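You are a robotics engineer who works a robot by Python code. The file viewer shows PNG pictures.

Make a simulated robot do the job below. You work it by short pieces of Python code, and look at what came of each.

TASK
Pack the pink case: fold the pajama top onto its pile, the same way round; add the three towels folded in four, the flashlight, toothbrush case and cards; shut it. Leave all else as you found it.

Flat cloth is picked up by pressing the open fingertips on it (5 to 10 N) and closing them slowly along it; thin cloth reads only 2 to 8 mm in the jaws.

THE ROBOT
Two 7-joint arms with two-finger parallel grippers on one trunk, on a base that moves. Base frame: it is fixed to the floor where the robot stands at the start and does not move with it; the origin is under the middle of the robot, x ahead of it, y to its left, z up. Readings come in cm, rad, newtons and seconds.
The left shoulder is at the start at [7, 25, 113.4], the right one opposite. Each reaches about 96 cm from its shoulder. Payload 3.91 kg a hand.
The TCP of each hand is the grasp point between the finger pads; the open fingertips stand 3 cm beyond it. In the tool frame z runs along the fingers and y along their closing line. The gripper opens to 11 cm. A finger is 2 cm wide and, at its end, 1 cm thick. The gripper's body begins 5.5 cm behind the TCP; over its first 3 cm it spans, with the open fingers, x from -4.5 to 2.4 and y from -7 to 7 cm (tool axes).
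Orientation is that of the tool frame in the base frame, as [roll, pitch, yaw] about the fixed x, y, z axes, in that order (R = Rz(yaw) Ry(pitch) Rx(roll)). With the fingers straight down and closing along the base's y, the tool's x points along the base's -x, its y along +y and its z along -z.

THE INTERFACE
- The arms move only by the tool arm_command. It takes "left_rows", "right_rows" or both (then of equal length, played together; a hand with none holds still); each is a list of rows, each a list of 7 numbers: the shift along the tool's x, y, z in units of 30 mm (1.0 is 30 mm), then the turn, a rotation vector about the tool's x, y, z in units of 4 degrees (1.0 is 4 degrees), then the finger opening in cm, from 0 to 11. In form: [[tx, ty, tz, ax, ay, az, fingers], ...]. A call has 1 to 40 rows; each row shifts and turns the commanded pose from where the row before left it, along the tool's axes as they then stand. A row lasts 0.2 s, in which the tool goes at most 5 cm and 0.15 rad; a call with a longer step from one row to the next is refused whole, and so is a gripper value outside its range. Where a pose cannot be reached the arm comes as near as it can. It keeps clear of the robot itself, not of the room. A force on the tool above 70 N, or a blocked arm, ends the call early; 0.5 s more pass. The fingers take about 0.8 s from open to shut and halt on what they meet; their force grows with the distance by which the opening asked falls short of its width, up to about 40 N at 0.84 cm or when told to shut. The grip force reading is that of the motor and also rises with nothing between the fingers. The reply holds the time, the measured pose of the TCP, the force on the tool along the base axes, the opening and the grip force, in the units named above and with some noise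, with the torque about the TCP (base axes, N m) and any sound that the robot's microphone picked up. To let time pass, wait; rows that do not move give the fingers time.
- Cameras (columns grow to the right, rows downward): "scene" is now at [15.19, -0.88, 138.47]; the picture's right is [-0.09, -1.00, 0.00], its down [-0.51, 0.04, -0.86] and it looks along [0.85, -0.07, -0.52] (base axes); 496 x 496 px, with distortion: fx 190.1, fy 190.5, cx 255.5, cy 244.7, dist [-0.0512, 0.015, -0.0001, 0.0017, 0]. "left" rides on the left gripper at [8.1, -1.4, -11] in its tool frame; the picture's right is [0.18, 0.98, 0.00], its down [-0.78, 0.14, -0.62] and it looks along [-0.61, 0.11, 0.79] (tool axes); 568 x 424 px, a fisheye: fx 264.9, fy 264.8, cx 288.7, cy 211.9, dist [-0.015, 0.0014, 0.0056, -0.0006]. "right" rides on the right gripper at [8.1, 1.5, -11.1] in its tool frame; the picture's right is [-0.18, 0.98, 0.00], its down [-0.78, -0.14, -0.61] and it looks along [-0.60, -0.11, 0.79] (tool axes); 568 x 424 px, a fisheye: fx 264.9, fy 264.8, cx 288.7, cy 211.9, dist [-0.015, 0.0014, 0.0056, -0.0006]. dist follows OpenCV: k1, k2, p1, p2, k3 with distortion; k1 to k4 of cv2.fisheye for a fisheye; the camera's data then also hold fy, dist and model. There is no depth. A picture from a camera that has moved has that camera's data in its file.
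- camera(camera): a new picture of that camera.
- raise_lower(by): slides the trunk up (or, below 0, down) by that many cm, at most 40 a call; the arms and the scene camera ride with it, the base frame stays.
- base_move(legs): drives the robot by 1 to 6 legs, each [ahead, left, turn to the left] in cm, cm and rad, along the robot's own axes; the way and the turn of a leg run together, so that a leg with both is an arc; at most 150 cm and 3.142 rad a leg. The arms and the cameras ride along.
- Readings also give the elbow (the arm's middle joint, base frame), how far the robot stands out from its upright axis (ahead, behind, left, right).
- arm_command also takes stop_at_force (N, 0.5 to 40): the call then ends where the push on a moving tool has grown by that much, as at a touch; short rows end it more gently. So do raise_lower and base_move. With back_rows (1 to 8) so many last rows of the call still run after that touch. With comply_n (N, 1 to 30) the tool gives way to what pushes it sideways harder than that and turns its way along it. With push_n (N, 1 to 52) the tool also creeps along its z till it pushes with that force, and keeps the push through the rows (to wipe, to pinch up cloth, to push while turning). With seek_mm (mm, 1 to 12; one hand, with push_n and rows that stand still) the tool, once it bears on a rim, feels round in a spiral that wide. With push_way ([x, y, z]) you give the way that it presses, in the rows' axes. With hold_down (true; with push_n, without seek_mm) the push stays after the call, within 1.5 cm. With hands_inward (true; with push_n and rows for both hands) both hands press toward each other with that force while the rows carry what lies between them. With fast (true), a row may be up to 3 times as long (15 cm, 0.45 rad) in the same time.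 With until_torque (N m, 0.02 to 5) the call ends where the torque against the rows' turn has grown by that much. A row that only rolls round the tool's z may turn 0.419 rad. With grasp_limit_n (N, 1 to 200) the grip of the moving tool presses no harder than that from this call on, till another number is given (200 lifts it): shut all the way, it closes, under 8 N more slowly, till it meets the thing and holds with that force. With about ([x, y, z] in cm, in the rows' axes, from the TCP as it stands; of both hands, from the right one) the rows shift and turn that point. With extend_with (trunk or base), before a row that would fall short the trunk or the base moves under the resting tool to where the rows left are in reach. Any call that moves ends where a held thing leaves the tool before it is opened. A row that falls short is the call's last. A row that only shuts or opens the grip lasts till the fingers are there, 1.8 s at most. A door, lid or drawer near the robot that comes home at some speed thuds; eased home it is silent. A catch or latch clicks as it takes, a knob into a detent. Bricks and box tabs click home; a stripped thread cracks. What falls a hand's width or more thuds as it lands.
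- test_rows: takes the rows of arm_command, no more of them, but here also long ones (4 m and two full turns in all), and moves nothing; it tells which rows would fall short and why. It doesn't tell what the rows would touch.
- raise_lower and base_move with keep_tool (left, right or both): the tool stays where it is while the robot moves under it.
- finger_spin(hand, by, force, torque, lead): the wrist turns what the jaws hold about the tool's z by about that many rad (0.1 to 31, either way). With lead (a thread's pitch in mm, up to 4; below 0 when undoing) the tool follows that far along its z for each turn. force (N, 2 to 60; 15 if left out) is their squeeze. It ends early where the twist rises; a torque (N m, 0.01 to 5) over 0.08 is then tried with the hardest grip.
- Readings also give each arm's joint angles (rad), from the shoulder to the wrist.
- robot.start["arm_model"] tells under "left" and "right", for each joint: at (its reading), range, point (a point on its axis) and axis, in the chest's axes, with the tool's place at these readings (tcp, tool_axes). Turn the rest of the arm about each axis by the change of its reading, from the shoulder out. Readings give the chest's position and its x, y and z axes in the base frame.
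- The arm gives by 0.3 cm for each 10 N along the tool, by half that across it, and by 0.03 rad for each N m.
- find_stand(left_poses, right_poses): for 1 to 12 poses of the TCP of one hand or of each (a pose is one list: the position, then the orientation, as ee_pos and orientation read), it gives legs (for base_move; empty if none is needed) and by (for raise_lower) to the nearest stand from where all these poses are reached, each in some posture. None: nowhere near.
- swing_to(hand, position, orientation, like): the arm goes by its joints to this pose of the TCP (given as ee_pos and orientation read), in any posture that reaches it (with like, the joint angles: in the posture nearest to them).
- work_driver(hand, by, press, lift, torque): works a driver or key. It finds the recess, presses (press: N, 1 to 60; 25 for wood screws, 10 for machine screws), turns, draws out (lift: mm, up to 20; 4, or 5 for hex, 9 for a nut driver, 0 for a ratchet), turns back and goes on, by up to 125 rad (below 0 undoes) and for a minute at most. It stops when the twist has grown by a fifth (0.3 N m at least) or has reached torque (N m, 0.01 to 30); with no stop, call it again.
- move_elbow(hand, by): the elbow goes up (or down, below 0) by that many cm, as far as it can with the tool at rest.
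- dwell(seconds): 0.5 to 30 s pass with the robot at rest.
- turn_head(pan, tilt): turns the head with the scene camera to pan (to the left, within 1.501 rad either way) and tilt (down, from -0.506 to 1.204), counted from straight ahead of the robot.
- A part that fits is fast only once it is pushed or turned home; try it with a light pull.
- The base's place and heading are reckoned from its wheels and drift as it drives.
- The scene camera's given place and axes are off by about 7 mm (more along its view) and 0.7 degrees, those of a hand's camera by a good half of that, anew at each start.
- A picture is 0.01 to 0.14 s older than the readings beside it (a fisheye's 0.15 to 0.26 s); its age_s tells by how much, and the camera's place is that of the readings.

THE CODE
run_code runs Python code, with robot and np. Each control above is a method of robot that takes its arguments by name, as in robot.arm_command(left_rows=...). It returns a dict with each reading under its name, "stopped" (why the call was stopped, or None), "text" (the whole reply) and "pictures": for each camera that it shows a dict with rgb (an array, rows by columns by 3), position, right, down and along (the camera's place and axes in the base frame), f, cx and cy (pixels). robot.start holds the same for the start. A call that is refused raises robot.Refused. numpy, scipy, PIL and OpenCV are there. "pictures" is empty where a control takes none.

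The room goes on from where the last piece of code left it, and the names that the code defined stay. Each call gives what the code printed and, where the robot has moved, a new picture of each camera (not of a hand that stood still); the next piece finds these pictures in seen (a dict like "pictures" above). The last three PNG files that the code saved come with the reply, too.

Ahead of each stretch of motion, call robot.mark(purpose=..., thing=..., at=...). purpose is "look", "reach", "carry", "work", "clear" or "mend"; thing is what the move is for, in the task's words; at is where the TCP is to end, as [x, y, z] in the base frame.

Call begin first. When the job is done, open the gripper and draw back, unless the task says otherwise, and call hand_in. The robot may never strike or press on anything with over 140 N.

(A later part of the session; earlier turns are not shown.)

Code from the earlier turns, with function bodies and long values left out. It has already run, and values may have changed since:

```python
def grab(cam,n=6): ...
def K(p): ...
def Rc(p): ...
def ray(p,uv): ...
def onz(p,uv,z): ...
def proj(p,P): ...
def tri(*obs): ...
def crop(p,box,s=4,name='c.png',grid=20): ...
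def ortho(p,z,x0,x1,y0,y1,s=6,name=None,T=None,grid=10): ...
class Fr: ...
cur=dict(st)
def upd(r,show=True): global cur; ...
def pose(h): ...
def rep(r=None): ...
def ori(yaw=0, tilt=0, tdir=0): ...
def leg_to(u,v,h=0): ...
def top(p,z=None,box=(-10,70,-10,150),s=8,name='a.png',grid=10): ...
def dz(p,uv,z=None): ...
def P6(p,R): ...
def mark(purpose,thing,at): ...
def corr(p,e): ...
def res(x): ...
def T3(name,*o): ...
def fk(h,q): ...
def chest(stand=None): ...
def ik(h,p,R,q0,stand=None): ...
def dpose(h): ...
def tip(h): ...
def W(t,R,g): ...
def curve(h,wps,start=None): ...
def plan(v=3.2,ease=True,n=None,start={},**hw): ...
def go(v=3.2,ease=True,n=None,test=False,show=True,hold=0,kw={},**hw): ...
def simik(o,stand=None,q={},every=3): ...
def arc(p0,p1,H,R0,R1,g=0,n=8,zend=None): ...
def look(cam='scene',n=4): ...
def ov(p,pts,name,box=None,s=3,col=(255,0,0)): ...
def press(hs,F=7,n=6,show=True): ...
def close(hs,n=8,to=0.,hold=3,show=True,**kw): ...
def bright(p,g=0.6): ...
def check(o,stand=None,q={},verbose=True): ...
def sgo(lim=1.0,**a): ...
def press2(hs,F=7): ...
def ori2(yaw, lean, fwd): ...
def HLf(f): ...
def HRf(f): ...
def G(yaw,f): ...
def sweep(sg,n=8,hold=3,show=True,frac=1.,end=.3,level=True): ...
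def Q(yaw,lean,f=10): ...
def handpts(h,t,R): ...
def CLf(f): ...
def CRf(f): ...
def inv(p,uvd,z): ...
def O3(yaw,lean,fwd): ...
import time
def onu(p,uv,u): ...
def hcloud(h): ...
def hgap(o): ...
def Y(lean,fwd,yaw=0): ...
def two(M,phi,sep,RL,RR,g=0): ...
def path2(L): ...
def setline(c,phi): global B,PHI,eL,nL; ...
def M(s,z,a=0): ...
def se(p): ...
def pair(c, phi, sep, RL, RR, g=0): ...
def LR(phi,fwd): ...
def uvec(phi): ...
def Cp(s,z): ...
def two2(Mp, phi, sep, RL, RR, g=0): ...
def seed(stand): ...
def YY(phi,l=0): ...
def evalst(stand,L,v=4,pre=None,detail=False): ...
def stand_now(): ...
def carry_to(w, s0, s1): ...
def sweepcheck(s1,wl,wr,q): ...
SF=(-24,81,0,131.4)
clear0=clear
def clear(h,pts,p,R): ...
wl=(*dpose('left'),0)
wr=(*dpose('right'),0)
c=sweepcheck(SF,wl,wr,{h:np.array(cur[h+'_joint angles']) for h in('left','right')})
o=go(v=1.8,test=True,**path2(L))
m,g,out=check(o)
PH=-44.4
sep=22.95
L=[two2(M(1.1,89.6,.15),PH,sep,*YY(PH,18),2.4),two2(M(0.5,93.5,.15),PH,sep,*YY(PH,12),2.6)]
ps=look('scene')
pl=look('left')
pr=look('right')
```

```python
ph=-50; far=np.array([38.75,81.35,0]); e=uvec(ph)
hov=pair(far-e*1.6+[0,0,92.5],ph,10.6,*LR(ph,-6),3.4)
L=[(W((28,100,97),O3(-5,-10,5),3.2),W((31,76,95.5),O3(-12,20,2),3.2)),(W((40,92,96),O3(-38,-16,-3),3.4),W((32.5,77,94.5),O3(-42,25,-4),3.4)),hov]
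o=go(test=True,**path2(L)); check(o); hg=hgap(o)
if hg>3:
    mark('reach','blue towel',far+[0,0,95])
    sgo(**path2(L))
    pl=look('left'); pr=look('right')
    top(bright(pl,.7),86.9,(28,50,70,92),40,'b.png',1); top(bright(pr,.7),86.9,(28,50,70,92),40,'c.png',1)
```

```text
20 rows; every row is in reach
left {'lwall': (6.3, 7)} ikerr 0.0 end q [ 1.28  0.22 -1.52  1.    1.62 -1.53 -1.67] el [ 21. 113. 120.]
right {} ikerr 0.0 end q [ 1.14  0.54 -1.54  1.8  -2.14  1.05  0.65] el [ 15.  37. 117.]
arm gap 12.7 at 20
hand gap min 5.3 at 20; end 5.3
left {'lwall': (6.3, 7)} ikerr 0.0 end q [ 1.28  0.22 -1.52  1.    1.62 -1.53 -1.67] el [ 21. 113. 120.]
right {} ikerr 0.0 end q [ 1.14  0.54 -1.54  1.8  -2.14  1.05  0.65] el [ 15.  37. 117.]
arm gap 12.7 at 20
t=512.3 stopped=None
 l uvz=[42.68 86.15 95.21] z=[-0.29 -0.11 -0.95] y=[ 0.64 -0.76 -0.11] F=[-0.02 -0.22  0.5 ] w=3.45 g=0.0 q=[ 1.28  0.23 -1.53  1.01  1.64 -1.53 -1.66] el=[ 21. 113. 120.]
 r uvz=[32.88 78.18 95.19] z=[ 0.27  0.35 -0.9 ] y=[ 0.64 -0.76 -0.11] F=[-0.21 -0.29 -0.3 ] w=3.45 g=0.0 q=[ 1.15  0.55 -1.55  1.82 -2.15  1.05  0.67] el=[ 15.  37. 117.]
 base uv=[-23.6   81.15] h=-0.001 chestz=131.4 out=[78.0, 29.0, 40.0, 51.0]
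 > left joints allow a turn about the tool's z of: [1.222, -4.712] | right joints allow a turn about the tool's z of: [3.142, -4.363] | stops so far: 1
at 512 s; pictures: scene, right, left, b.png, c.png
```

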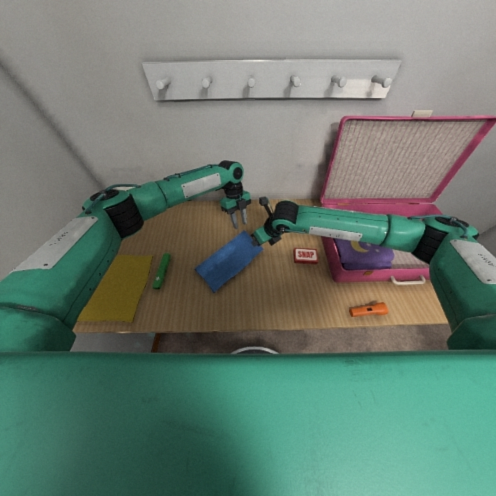

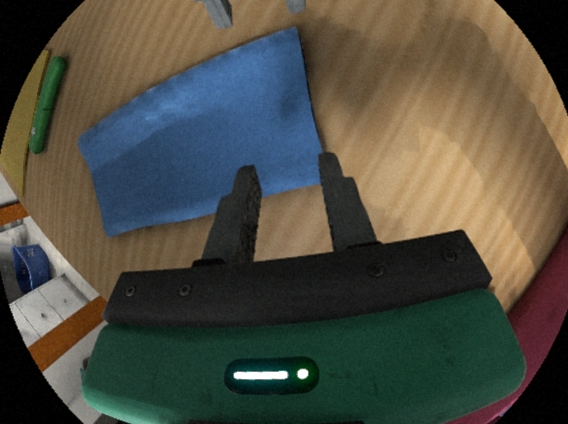

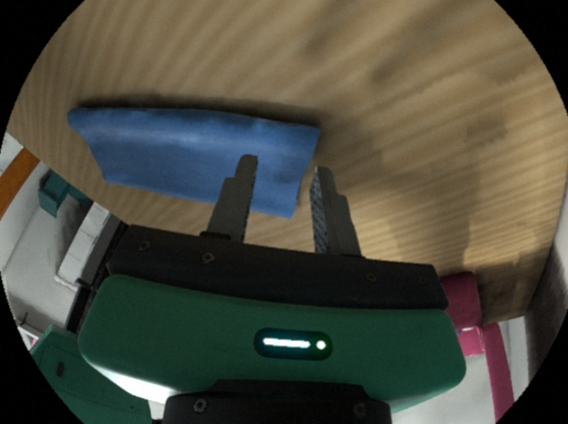

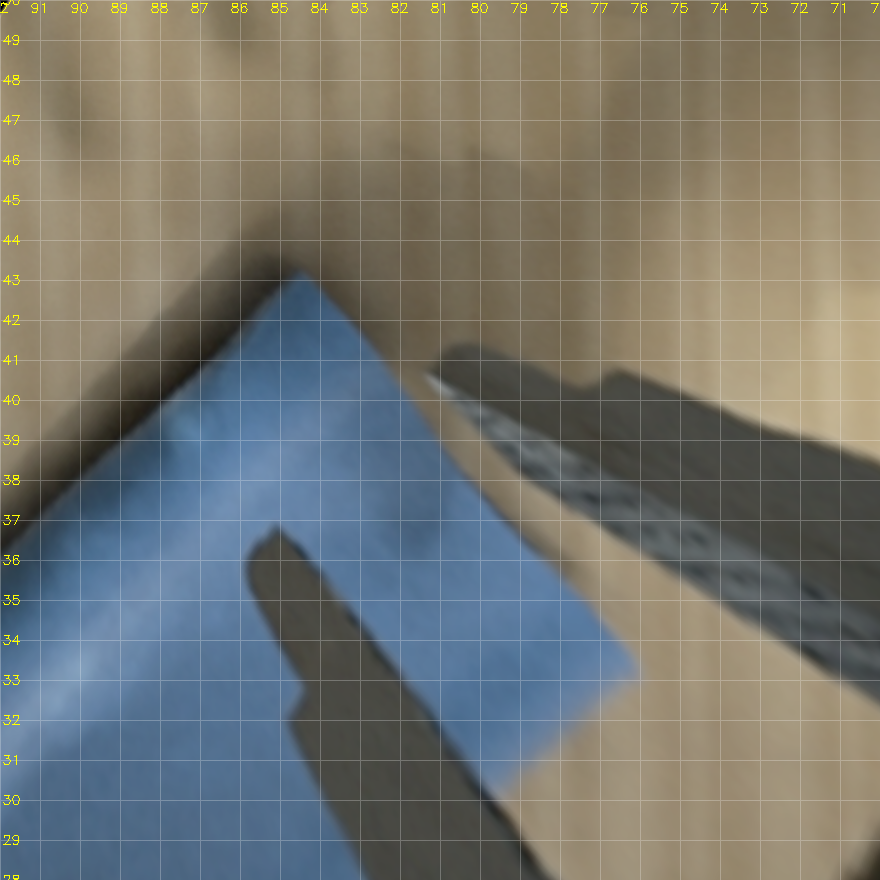

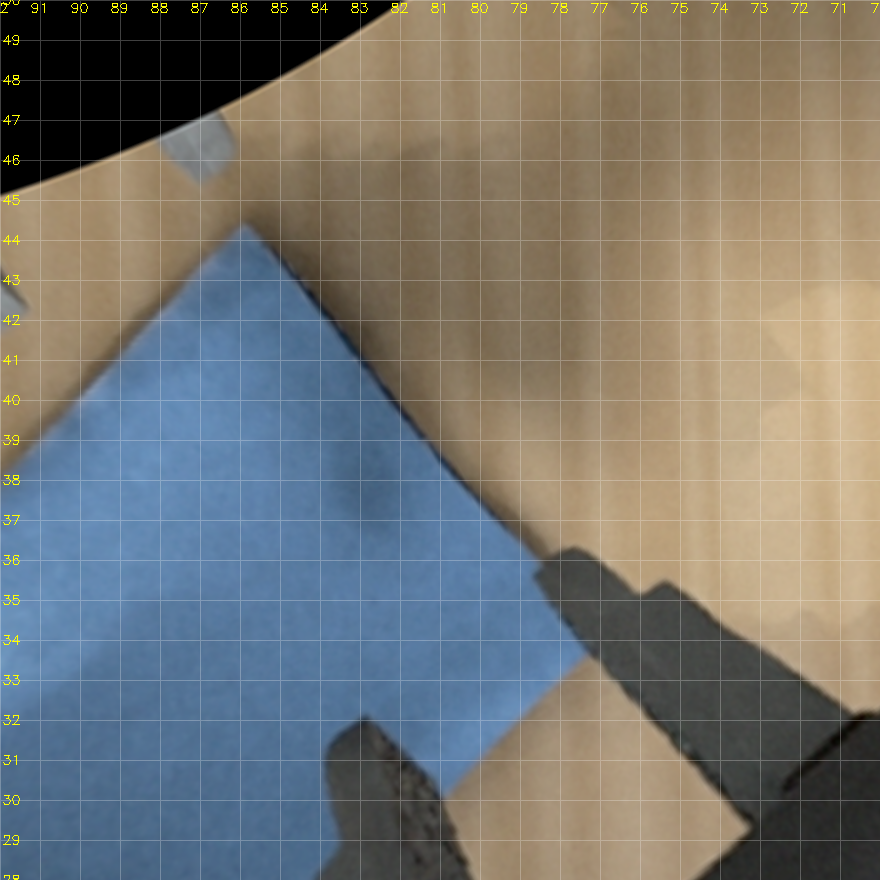

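```python
ph=-50.5; e=uvec(ph); c=np.array([38.6,80.7,0])-e*1.15
L=[pair(c+[0,0,89.6],ph,9.5,*LR(ph,-7),3.4),pair(c+[0,0,87.4],ph,9.2,*LR(ph,-7),3.4)]
sgo(v=1.6,**path2(L))
pl=look('left'); pr=look('right'); crop(bright(pl,.7),(200,80,400,240),4,'a.png',20); crop(bright(pr,.7),(200,60,400,240),4,'b.png',20)
```

```text
left {'desk': (7.5, 6)} ikerr 0.0 end q [ 1.22  0.15 -1.56  0.88  1.61 -1.48 -1.72] el [ 21. 110. 118.]
right {'desk': (5.9, 6)} ikerr 0.0 end q [ 1.08  0.53 -1.57  1.71 -2.17  0.96  0.61] el [ 15.  37. 115.]
arm gap 11.3 at 6
t=514.1 stopped=None
 l uvz=[42.32 84.78 90.25] z=[-0.3  -0.09 -0.95] y=[ 0.63 -0.76 -0.13] F=[0.  0.  0.6] w=3.45 g=0.0 q=[ 1.23  0.16 -1.58  0.91  1.62 -1.48 -1.7 ] el=[ 21. 110. 118.]
 r uvz=[33.57 77.51 90.12] z=[ 0.26  0.35 -0.9 ] y=[ 0.63 -0.77 -0.12] F=[ 0.2  -0.24 -0.1 ] w=3.45 g=0.0 q=[ 1.08  0.54 -1.56  1.73 -2.19  0.97  0.62] el=[ 14.  37. 115.]
 base uv=[-23.6   81.15] h=-0.001 chestz=131.3 out=[78.0, 29.0, 37.0, 51.0]
 > left joints allow a turn about the tool's z of: [1.222, -4.712] | right joints allow a turn about the tool's z of: [3.142, -4.363] | stops so far: 1
at 514 s; pictures: scene, right, left, a.png, b.png
```

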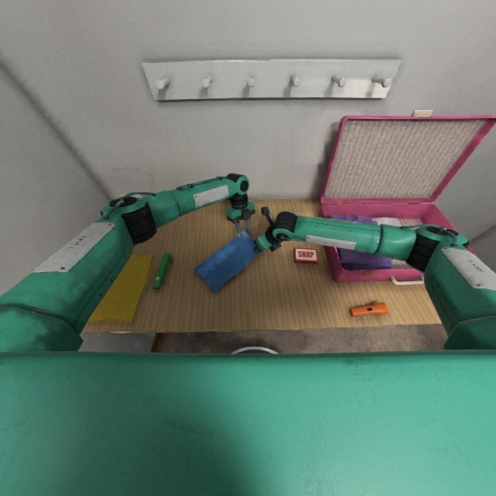

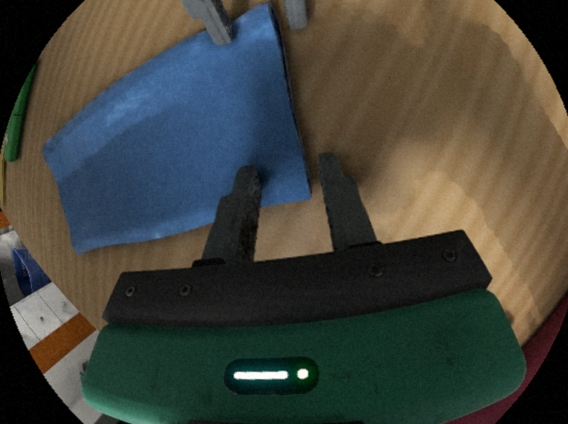

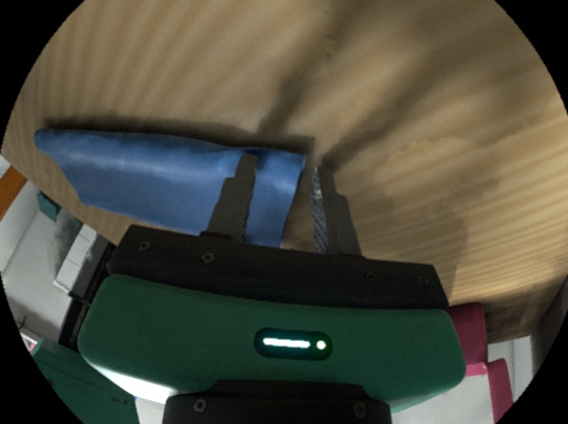

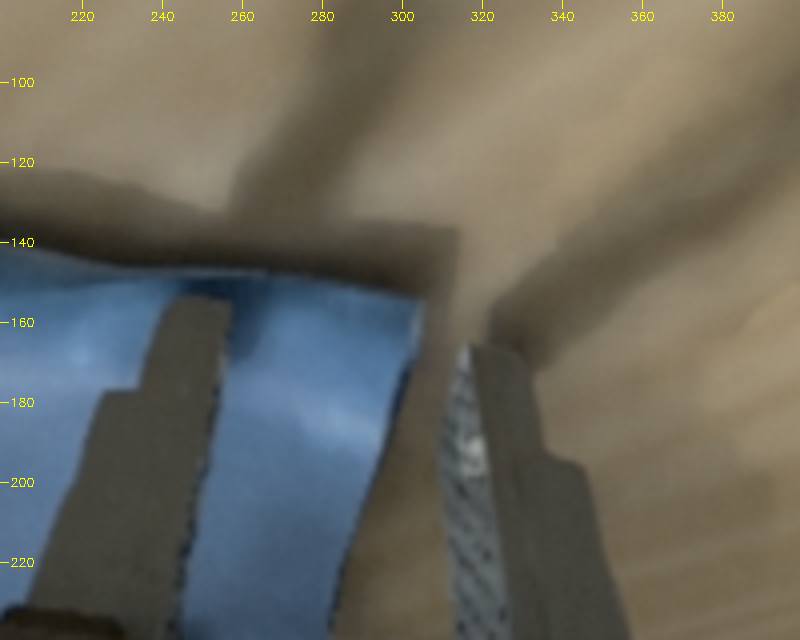

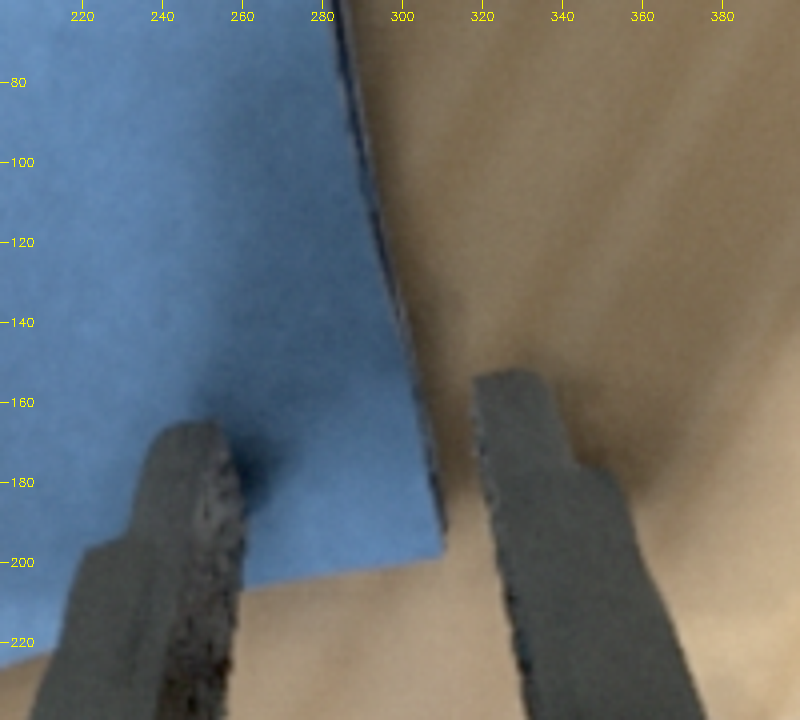

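```python
mark('work','blue towel',c+[0,0,90])
press2(['left','right'],6)
sweep({'left':-1,'right':-1},n=8,hold=3,end=.5)
tl,tr=tip('left'),tip('right'); print(tl,tr)
c0=(tl+tr)/2; sep=np.linalg.norm((tl-tr)[:2]); print(sep)
near=np.array([20.2,99.15,0]); e=(near-c0)*[1,1,0]; Ls=np.linalg.norm(e); e/=Ls; print(Ls)
L=[pair(Cp(s,z),ph,sep,*LR(ph,f)) for s,z,f in [(.3,89,-6),(2,92.5,-3),(6,95.5,2),(11,96.3,7),(16,94,12)]]
mark('work','blue towel',Cp(16,97))
r=sgo(v=1.6,**path2(L))
pl=look('left'); pr=look('right')
top(bright(pr,.7),86.9,(10,40,80,110),30,'c.png',2)
```

```text
pressed [('left', array([41.46, 84.5 , 86.95]), 7.6), ('right', array([34.6 , 78.82, 86.95]), 6.8)]
t=518.5 stopped=None
 l uvz=[41.41 85.83 89.74] z=[-0.3  -0.1  -0.95] y=[ 0.63 -0.77 -0.12] F=[-0.02 -2.47  5.4 ] w=0.62 g=16.3 q=[ 1.22  0.2  -1.57  0.96  1.61 -1.47 -1.69] el=[ 20. 112. 118.]
 r uvz=[33.1  78.92 89.74] z=[ 0.26  0.36 -0.9 ] y=[ 0.63 -0.76 -0.12] F=[ 2.53 -0.75  7.6 ] w=0.46 g=39.9 q=[ 1.07  0.51 -1.56  1.72 -2.21  0.97  0.64] el=[ 15.  38. 114.]
 base uv=[-23.6   81.15] h=-0.001 chestz=131.3 out=[77.0, 29.0, 38.0, 50.0]
 > left joints allow a turn about the tool's z of: [1.222, -4.712] | right joints allow a turn about the tool's z of: [3.142, -4.538] | stops so far: 1
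[40.5  85.54 86.9 ] [33.88 79.99 87.05]
8.640710827883446
23.602920922437537
left {'desk': (7.0, 0)} ikerr 0.0 end q [ 1.16  0.82 -1.48  1.81  1.54 -1.21 -1.56] el [ 10. 134. 120.]
right {'desk': (5.6, 0)} ikerr 0.0 end q [ 1.16  0.15 -1.69  1.93 -2.5   1.54  1.09] el [ 20.  52. 115.]
arm gap 10.8 at 6
t=522.9 stopped=None
 l uvz=[29.24 97.91 96.56] z=[-0.1  -0.33 -0.94] y=[ 0.62 -0.76  0.21] F=[-0.71 -1.23  0.7 ] w=0.62 g=15.3 q=[ 1.17  0.83 -1.49  1.82  1.53 -1.2  -1.55] el=[ 10. 134. 120.]
 r uvz=[21.01 90.81 96.32] z=[ 0.44  0.12 -0.89] y=[ 0.62 -0.76  0.2 ] F=[ 1.09  0.52 -0.3 ] w=0.44 g=40.5 q=[ 1.15  0.15 -1.69  1.94 -2.51  1.54  1.09] el=[ 19.  52. 115.]
 base uv=[-23.6   81.15] h=-0.001 chestz=131.4 out=[62.0, 29.0, 61.0, 36.0]
 > left joints allow a turn about the tool's z of: [1.396, -4.538] | right joints allow a turn about the tool's z of: [2.269, -4.014] | stops so far: 1
at 523 s; pictures: scene, right, left, c.png
```

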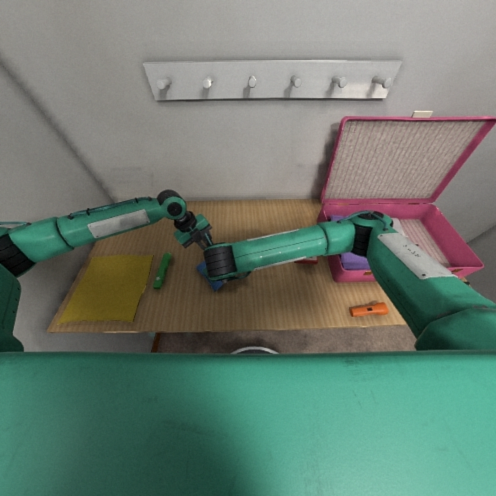

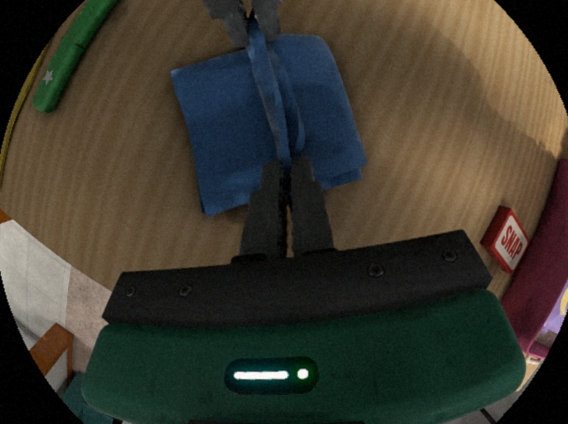

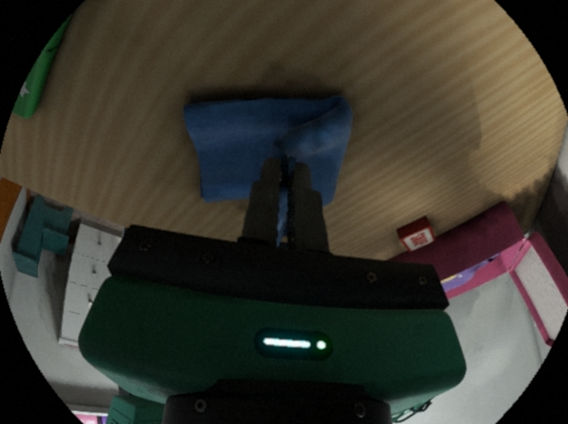

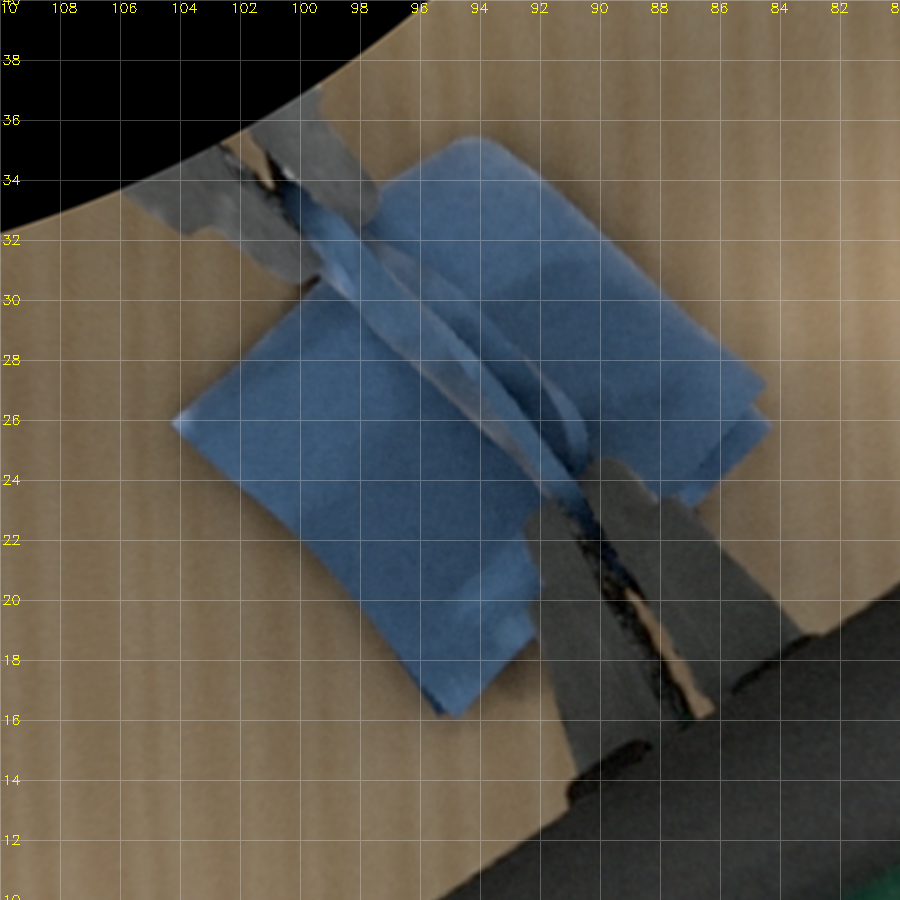

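```python
near=np.array([20.75,99.45,0]); ph=-48; e=uvec(-46); sep=8.5
L=[pair(near+e*3.9+[0,0,91],-49,sep,*LR(-49,17)),pair(near+e*2.1+[0,0,88.7],ph,sep,*LR(ph,21))]
r=sgo(v=1.3,show=False,**path2(L))
mark('clear','blue towel',near+[0,0,97])
close(['left','right'],n=4,to=2.3,hold=1,show=False)
L=[pair(near+e*1.0+[0,0,90.3],ph,sep+.6,*LR(ph,21),2.5),pair(near+e*.8+[0,0,94.5],ph,sep+3,*LR(ph,14),2.8)]
r=sgo(v=1.5,**path2(L))
pl=look('left'); pr=look('right')
top(bright(pr,.7),87.5,(10,40,80,110),30,'c.png',2); crop(bright(pl,.6),(200,40,480,240),3.5,'b.png',20)
```

```text
left {'lwall': (4.8, 8), 'desk': (6.6, 8)} ikerr 0.0 end q [ 1.01  1.   -1.5   1.91  1.46 -0.93 -1.65] el [  3. 139. 119.]
right {'desk': (5.1, 8)} ikerr 0.0 end q [ 1.09 -0.03 -1.84  1.8  -2.64  1.62  1.13] el [ 18.  59. 113.]
arm gap 10.6 at 6
left {'lwall': (3.9, 4), 'desk': (6.6, 0)} ikerr 0.0 end q [ 1.12  1.01 -1.46  1.94  1.55 -1.15 -1.59] el [  4. 139. 122.]
right {'desk': (5.1, 0)} ikerr 0.0 end q [ 1.18  0.01 -1.77  1.95 -2.5   1.61  1.19] el [ 20.  58. 116.]
arm gap 10.7 at 0
t=529.0 stopped=None
 l uvz=[ 25.78 103.83  97.29] z=[-0.06 -0.36 -0.93] y=[ 0.65 -0.72  0.24] F=[-0.19 -0.07  0.6 ] w=2.62 g=0.2 q=[ 1.11  1.02 -1.45  1.95  1.53 -1.15 -1.58] el=[  4. 139. 122.]
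 r uvz=[15.57 94.7  97.12] z=[ 0.46  0.12 -0.88] y=[ 0.65 -0.72  0.24] F=[ 0.04 -0.09 -0.6 ] w=2.62 g=0.1 q=[ 1.18  0.   -1.77  1.96 -2.5   1.62  1.2 ] el=[ 20.  58. 116.]
 base uv=[-23.6   81.15] h=-0.001 chestz=131.5 out=[58.0, 29.0, 66.0, 31.0]
 > left joints allow a turn about the tool's z of: [1.396, -4.538] | right joints allow a turn about the tool's z of: [2.269, -3.316] | stops so far: 1
at 529 s; pictures: scene, right, left, c.png, b.png
```

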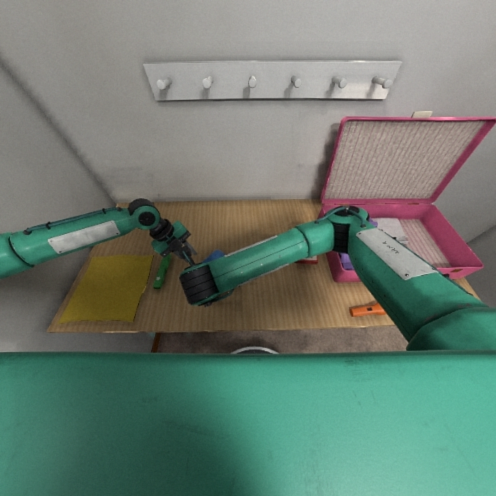

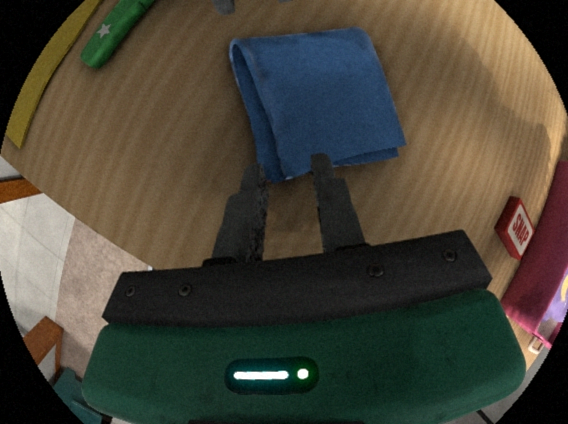

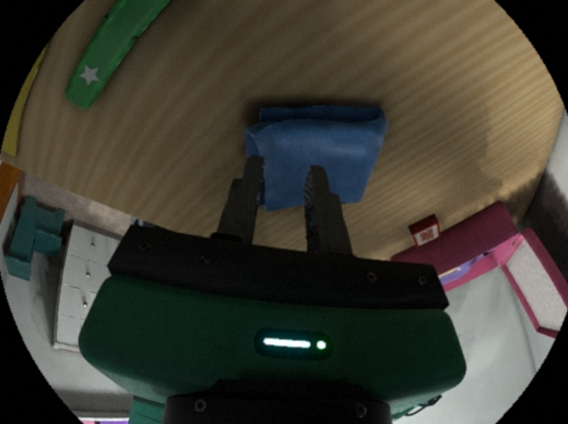

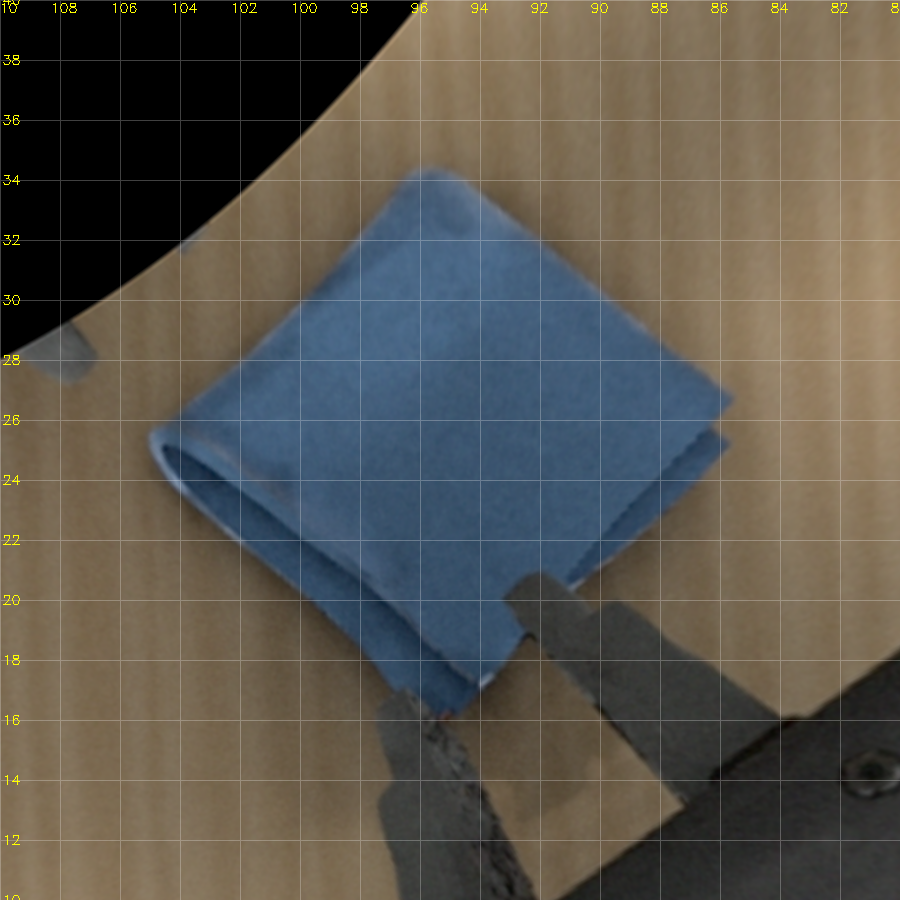

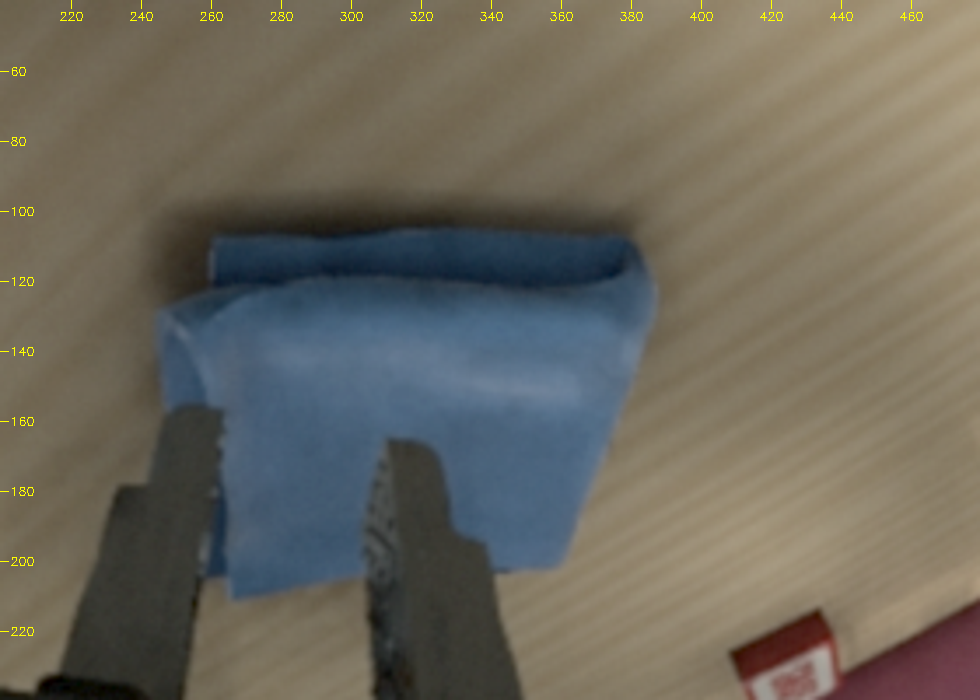

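```python
pk=-41; PK=O3(pk,0,-10); c=np.array([30,90.2,0])-uvec(pk)*1.4
wl=[W((31,106,101),O3(-30,-14,8),3.0),W((40,109,105),O3(-10,-10,5),3.2),W((46,109,105),O3(10,-6,5),3.2)]
wr=[W((19,93.5,95),O3(-46,20,8),3.2),W((25,91.5,94.5),O3(-43,9,-2),3.6),W(c+[0,0,92.5],PK,3.8)]
o=go(test=True,left=wl,right=wr); check(o); hg=hgap(o)
if hg>3:
    mark('reach','blue towel',c+[0,0,90])
    sgo(left=wl,right=wr)
    pr=look('right')
    top(bright(pr,.7),87.5,(12,42,76,106),30,'a.png',2)
```

```text
13 rows; every row is in reach
left {'lwall': (4.2, 2), 'pegs': (5.5, 13)} ikerr 0.0 end q [ 1.4   0.75 -1.42  1.43  1.45 -1.45 -0.73] el [ 13. 132. 127.]
right {} ikerr 0.0 end q [ 1.18  0.12 -1.51  1.42 -1.8   1.45  0.43] el [ 20.  54. 117.]
arm gap 13.7 at 0
hand gap min 6.2 at 0; end 7.7
left {'lwall': (4.2, 2), 'pegs': (5.5, 13)} ikerr 0.0 end q [ 1.4   0.75 -1.42  1.43  1.45 -1.45 -0.73] el [ 13. 132. 127.]
right {} ikerr 0.0 end q [ 1.18  0.12 -1.51  1.42 -1.8   1.45  0.43] el [ 20.  54. 117.]
arm gap 13.7 at 0
t=532.1 stopped=None
 l uvz=[ 45.71 109.27 107.95] z=[ 0.11 -0.09 -0.99] y=[0.98 0.17 0.09] F=[0.  0.  0.6] w=3.22 g=0.1 q=[ 1.42  0.77 -1.44  1.45  1.46 -1.44 -0.72] el=[ 13. 132. 127.]
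 r uvz=[29.37 90.75 95.42] z=[-0.13  0.12 -0.98] y=[ 0.74 -0.64 -0.18] F=[-0.15 -0.16 -0.5 ] w=3.82 g=0.1 q=[ 1.19  0.12 -1.52  1.44 -1.79  1.44  0.45] el=[ 20.  53. 117.]
 base uv=[-23.6   81.15] h=-0.001 chestz=131.4 out=[75.0, 29.0, 59.0, 34.0]
 > left joints allow a turn about the tool's z of: [2.269, -3.665] | right joints allow a turn about the tool's z of: [2.618, -3.316] | stops so far: 1
at 532 s; pictures: scene, right, left, a.png
```

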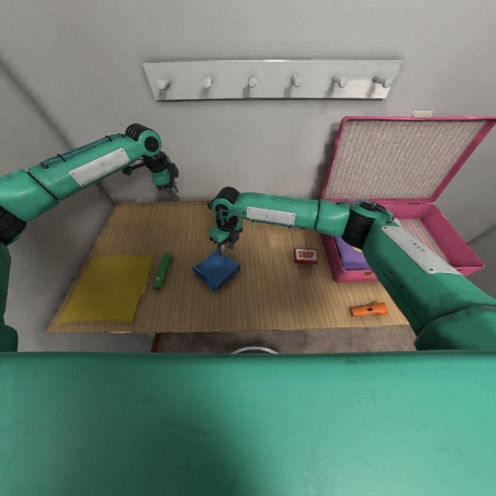

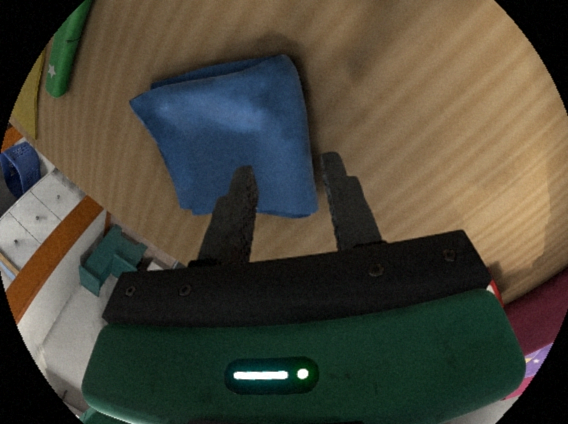

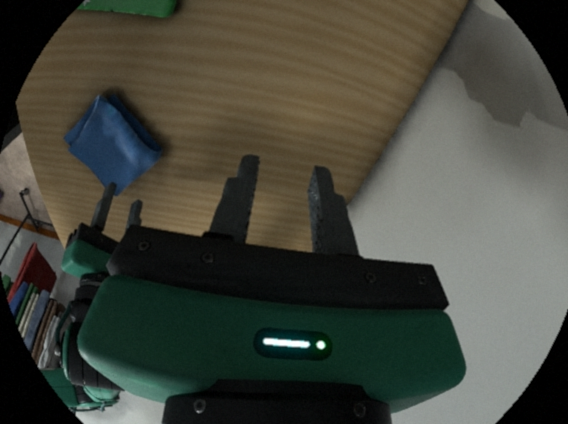

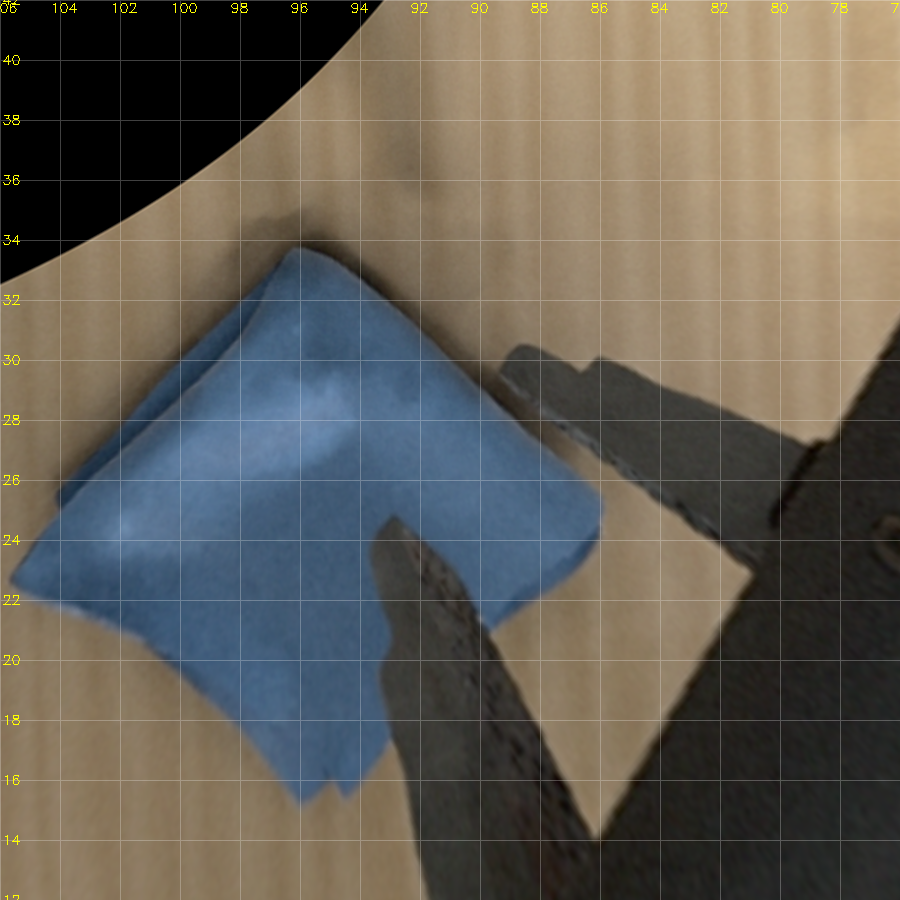

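```python
c=np.array([28.55,91.4,0])
r=sgo(v=1.5,show=False,right=[W(c+[0,0,89.5],PK,3.8),W(c+[0,0,87.5],PK,3.8)])
press2(['right'],6)
sweep({'right':-1},n=8,hold=3,end=.6)
t=tip('right'); print(t); e=uvec(pk)
mark('carry','blue towel',(17,21.6,109))
wr=[W(t+[0,0,2.5]-e*.3,PK,0),W(t+[0,0,8]-e*2.5,O3(pk,0,-5),0),W((24,92,101),O3(pk+5,0,0),0),W((23,78,106),O3(-25,0,0),0),W((21,52,108.5),O3(-10,0,-2),0),W((15,22,107.5),O3(0,-2,-4),0)]
o=go(test=True,right=wr); check(o); hgap(o)
r=sgo(v=2.8,right=wr)
time.sleep(1)
pr=look('right'); ps=look('scene')
top(pr,87,(5,55,-10,50),14,'b.png',5); top(pr,96,(5,55,-10,50),14,'c.png',5)
```

```text
right {} ikerr 0.0 end q [ 1.13  0.1  -1.56  1.36 -1.83  1.38  0.41] el [ 19.  54. 114.]
arm gap 24.7 at 3
pressed [('right', array([28.64, 91.38, 86.99]), 5.7)]
t=538.1 stopped=None
 l uvz=[ 45.67 109.24 107.96] z=[ 0.11 -0.09 -0.99] y=[0.98 0.17 0.09] F=[-0.15 -0.16  0.7 ] w=3.22 g=0.0 q=[ 1.41  0.77 -1.44  1.45  1.46 -1.44 -0.72] el=[ 13. 132. 127.]
 r uvz=[27.92 92.   90.21] z=[-0.13  0.11 -0.98] y=[ 0.74 -0.65 -0.18] F=[ 2.35 -3.06 11.5 ] w=0.81 g=37.2 q=[ 1.13  0.08 -1.57  1.38 -1.84  1.38  0.45] el=[ 19.  55. 114.]
 base uv=[-23.6   81.15] h=-0.001 chestz=131.4 out=[75.0, 29.0, 59.0, 33.0]
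 > right joints allow a turn about the tool's z of: [2.967, -3.316] | stops so far: 1
[27.52 92.34 87.26]
30 rows; every row is in reach
right {} ikerr 0.0 end q [ 1.34  1.7  -1.42  1.93 -1.59  1.56 -1.34] el [-20.  16. 133.]
arm gap 24.3 at 3
hand gap min 5.5 at 4; end 73.4
right {} ikerr 0.0 end q [ 1.34  1.7  -1.42  1.93 -1.59  1.56 -1.34] el [-20.  16. 133.]
arm gap 24.3 at 3
t=545.7 stopped=None
 l uvz=[ 45.68 109.08 108.04] z=[ 0.11 -0.09 -0.99] y=[0.98 0.17 0.09] F=[-0.02 -0.22  0.6 ] w=3.22 g=0.0 q=[ 1.42  0.77 -1.44  1.45  1.46 -1.44 -0.73] el=[ 13. 132. 127.]
 r uvz=[ 15.26  22.18 110.03] z=[-0.06 -0.03 -1.  ] y=[ 1.   -0.   -0.06] F=[-0.16  0.15 -0.8 ] w=0.78 g=36.7 q=[ 1.28  1.71 -1.37  1.94 -1.59  1.54 -1.33] el=[-20.  16. 133.]
 base uv=[-23.6   81.15] h=-0.001 chestz=131.3 out=[75.0, 29.0, 59.0, 71.0]
 > right joints allow a turn about the tool's z of: [4.189, -1.571] | stops so far: 1
at 547 s; pictures: scene, right, b.png, c.png
```

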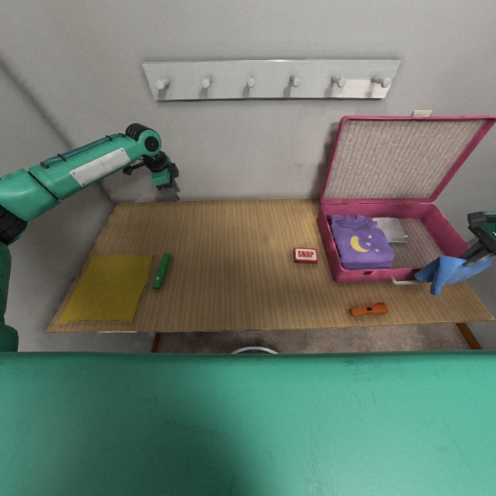

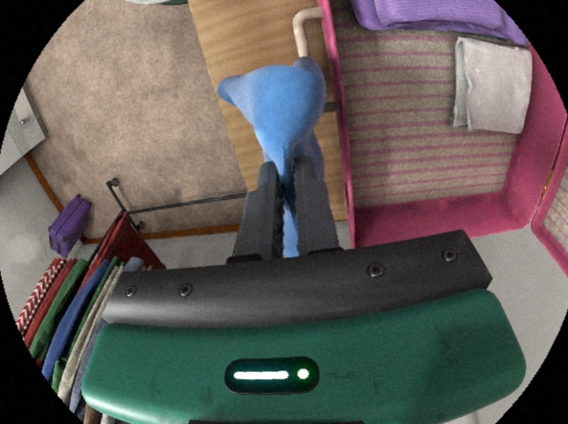

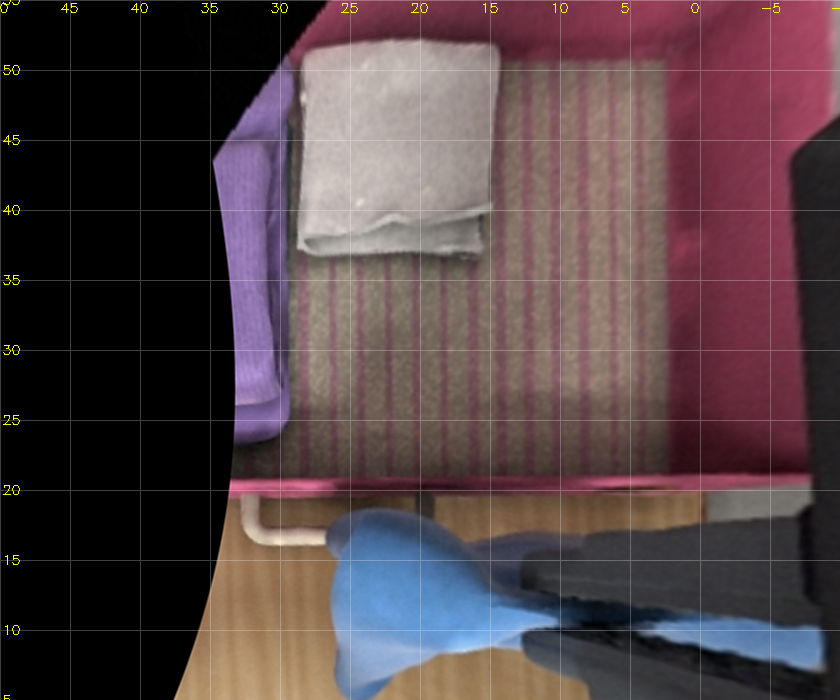

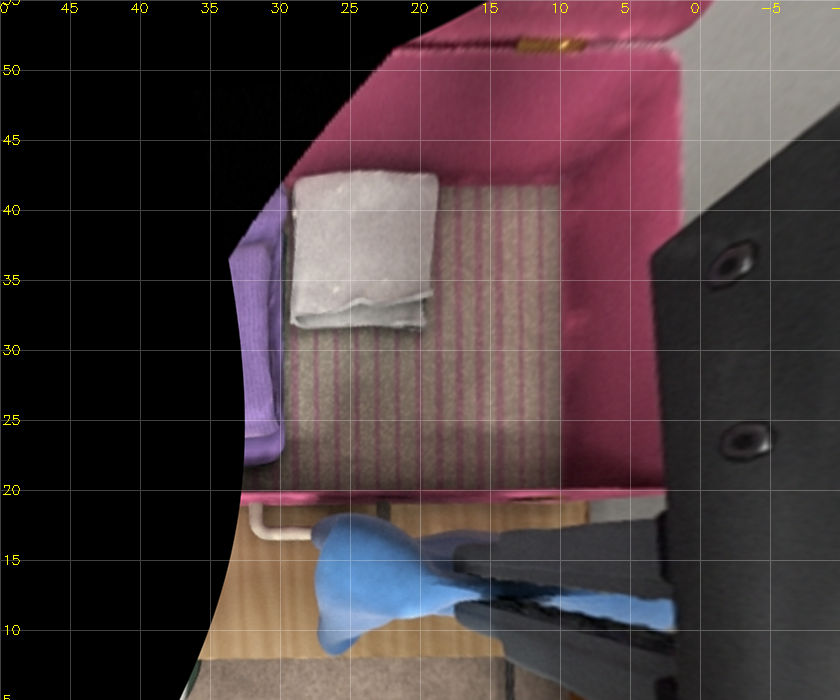

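```python
vv=22.0
wr=[W((15.3,vv,103.5),O3(0,-2,-5),0),W((18,vv,100.8),O3(0,-2,-8),0),W((22.5,vv,98.6),O3(0,-2,-12),0),W((26.5,vv,95.2),O3(0,-2,-16),0),W((29.7,vv,91.8),O3(0,-2,-18),0),W((32.3,vv,89.4),O3(0,-2,-20),0)]
o=go(v=1.5,test=True,right=wr); check(o)
mark('carry','blue towel',(33.3,vv,92.2))
r=sgo(lim=-3.5,v=1.5,right=wr)
pr=look('right'); ps=look('scene')
crop(bright(ps,.8),(370,190,486,310),7,'a.png'); crop(bright(pr,.7),(60,0,420,260),2.7,'b.png',20)
```

```text
20 rows; every row is in reach
right {'rim': (-1.3, 20), 'lid': (5.9, 20)} ikerr 0.0 end q [ 1.17  0.99 -1.5   1.02 -1.65  1.59 -1.54] el [  5.  24. 122.]
arm gap 50.0 at 0
right {'rim': (-1.3, 20), 'lid': (5.9, 20)} ikerr 0.0 end q [ 1.17  0.99 -1.5   1.02 -1.65  1.59 -1.54] el [  5.  24. 122.]
arm gap 50.0 at 0
t=551.5 stopped=None
 l uvz=[ 45.67 109.11 108.04] z=[ 0.11 -0.09 -0.99] y=[0.98 0.17 0.09] F=[-0.12 -0.26  0.6 ] w=3.22 g=0.1 q=[ 1.42  0.77 -1.44  1.45  1.46 -1.44 -0.72] el=[ 13. 132. 127.]
 r uvz=[33.24 22.23 92.13] z=[-0.34 -0.04 -0.94] y=[ 0.94  0.   -0.34] F=[-0.48  0.14 -1.1 ] w=0.78 g=36.2 q=[ 1.19  1.   -1.53  1.05 -1.63  1.57 -1.53] el=[  4.  23. 123.]
 base uv=[-23.6   81.15] h=-0.001 chestz=131.4 out=[75.0, 29.0, 59.0, 65.0]
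 > right joints allow a turn about the tool's z of: [4.538, -1.396] | stops so far: 1
at 551 s; pictures: scene, right, a.png, b.png
```

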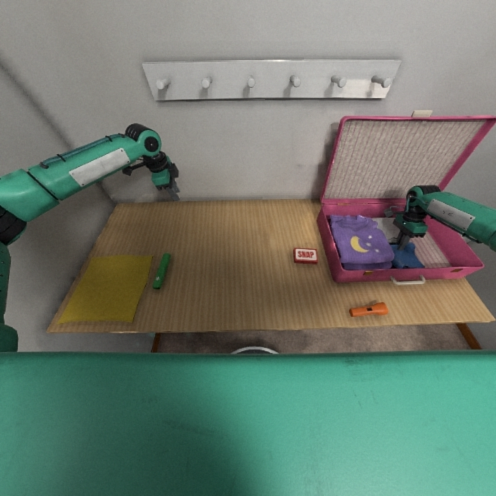

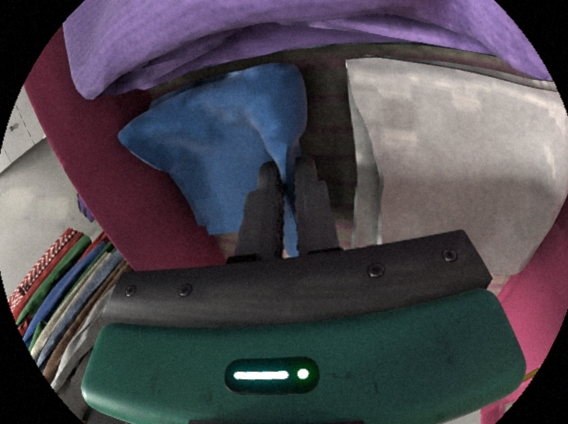

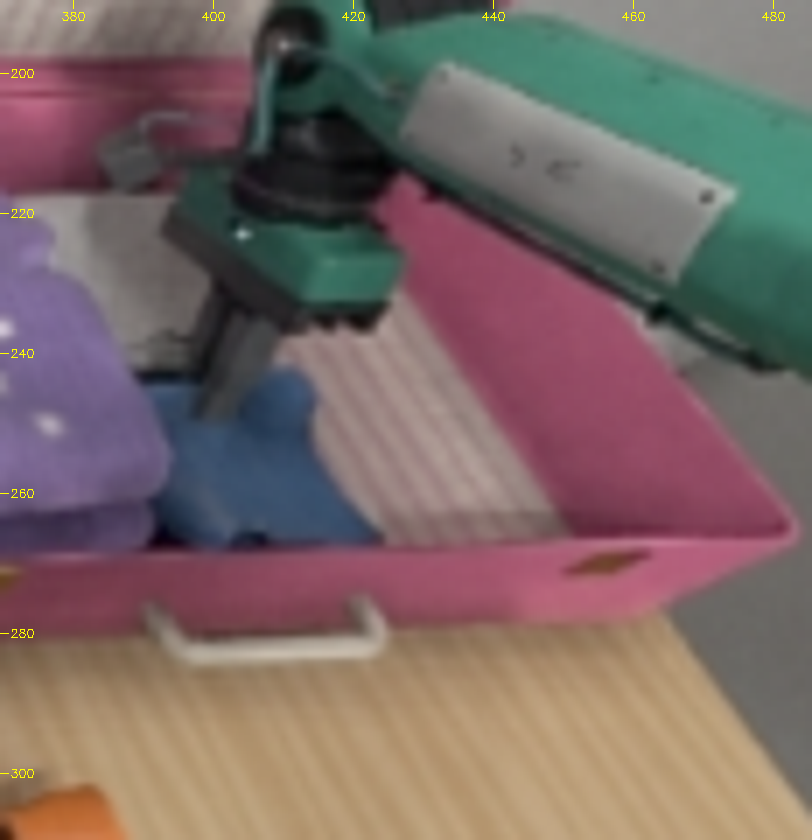

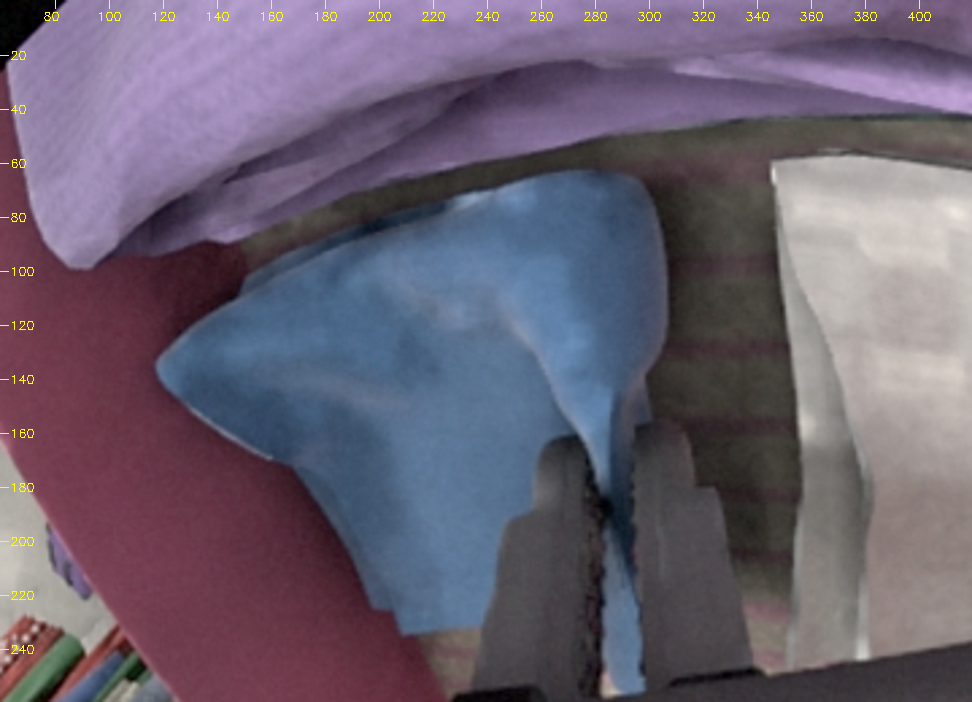

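```python
r=sgo(lim=-3.5,n=3,ease=False,show=False,right=[W((33.8,vv,89.4),O3(0,-2,-20),0)])
mark('clear','blue towel',(33,24,104))
close(['right'],n=4,to=2.8,hold=1,show=False)
r=sgo(lim=-3.5,v=1.8,right=[W((34.9,vv,92),O3(0,-2,-18),2.8),W((35,vv,97),O3(0,-2,-8),3.0),W((33,24,103),O3(3,-2,0),3.2)])
pr=look('right'); ps=look('scene')
crop(bright(ps,.8),(370,190,486,310),7,'a.png'); top(bright(pr,.7),88,(15,55,0,35),24,'b.png',5)
```

```text
right {'rim': (-1.4, 0), 'lid': (4.4, 3)} ikerr 0.0 end q [ 1.2   0.95 -1.53  0.95 -1.63  1.58 -1.57] el [  6.  25. 122.]
arm gap 50.0 at 3
right {'rim': (-1.2, 0), 'lid': (4.2, 1)} ikerr 0.0 end q [ 1.33  1.27 -1.42  1.5  -1.67  1.49 -1.39] el [ -3.  18. 128.]
arm gap 50.0 at 11
t=561.7 stopped=None
 l uvz=[ 45.69 109.12 108.03] z=[ 0.11 -0.09 -0.99] y=[0.98 0.17 0.09] F=[-0.06 -0.13  0.7 ] w=3.22 g=0.1 q=[ 1.41  0.77 -1.44  1.45  1.46 -1.44 -0.73] el=[ 13. 132. 127.]
 r uvz=[ 32.95  24.18 105.96] z=[ 0.   -0.04 -1.  ] y=[1.   0.05 0.  ] F=[-0.26  0.12 -0.7 ] w=3.13 g=0.1 q=[ 1.33  1.28 -1.43  1.52 -1.68  1.48 -1.38] el=[ -4.  18. 129.]
 base uv=[-23.6   81.15] h=-0.001 chestz=131.6 out=[75.0, 29.0, 59.0, 69.0]
 > right joints allow a turn about the tool's z of: [4.363, -1.571] | stops so far: 1
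at 562 s; pictures: scene, right, a.png, b.png
```

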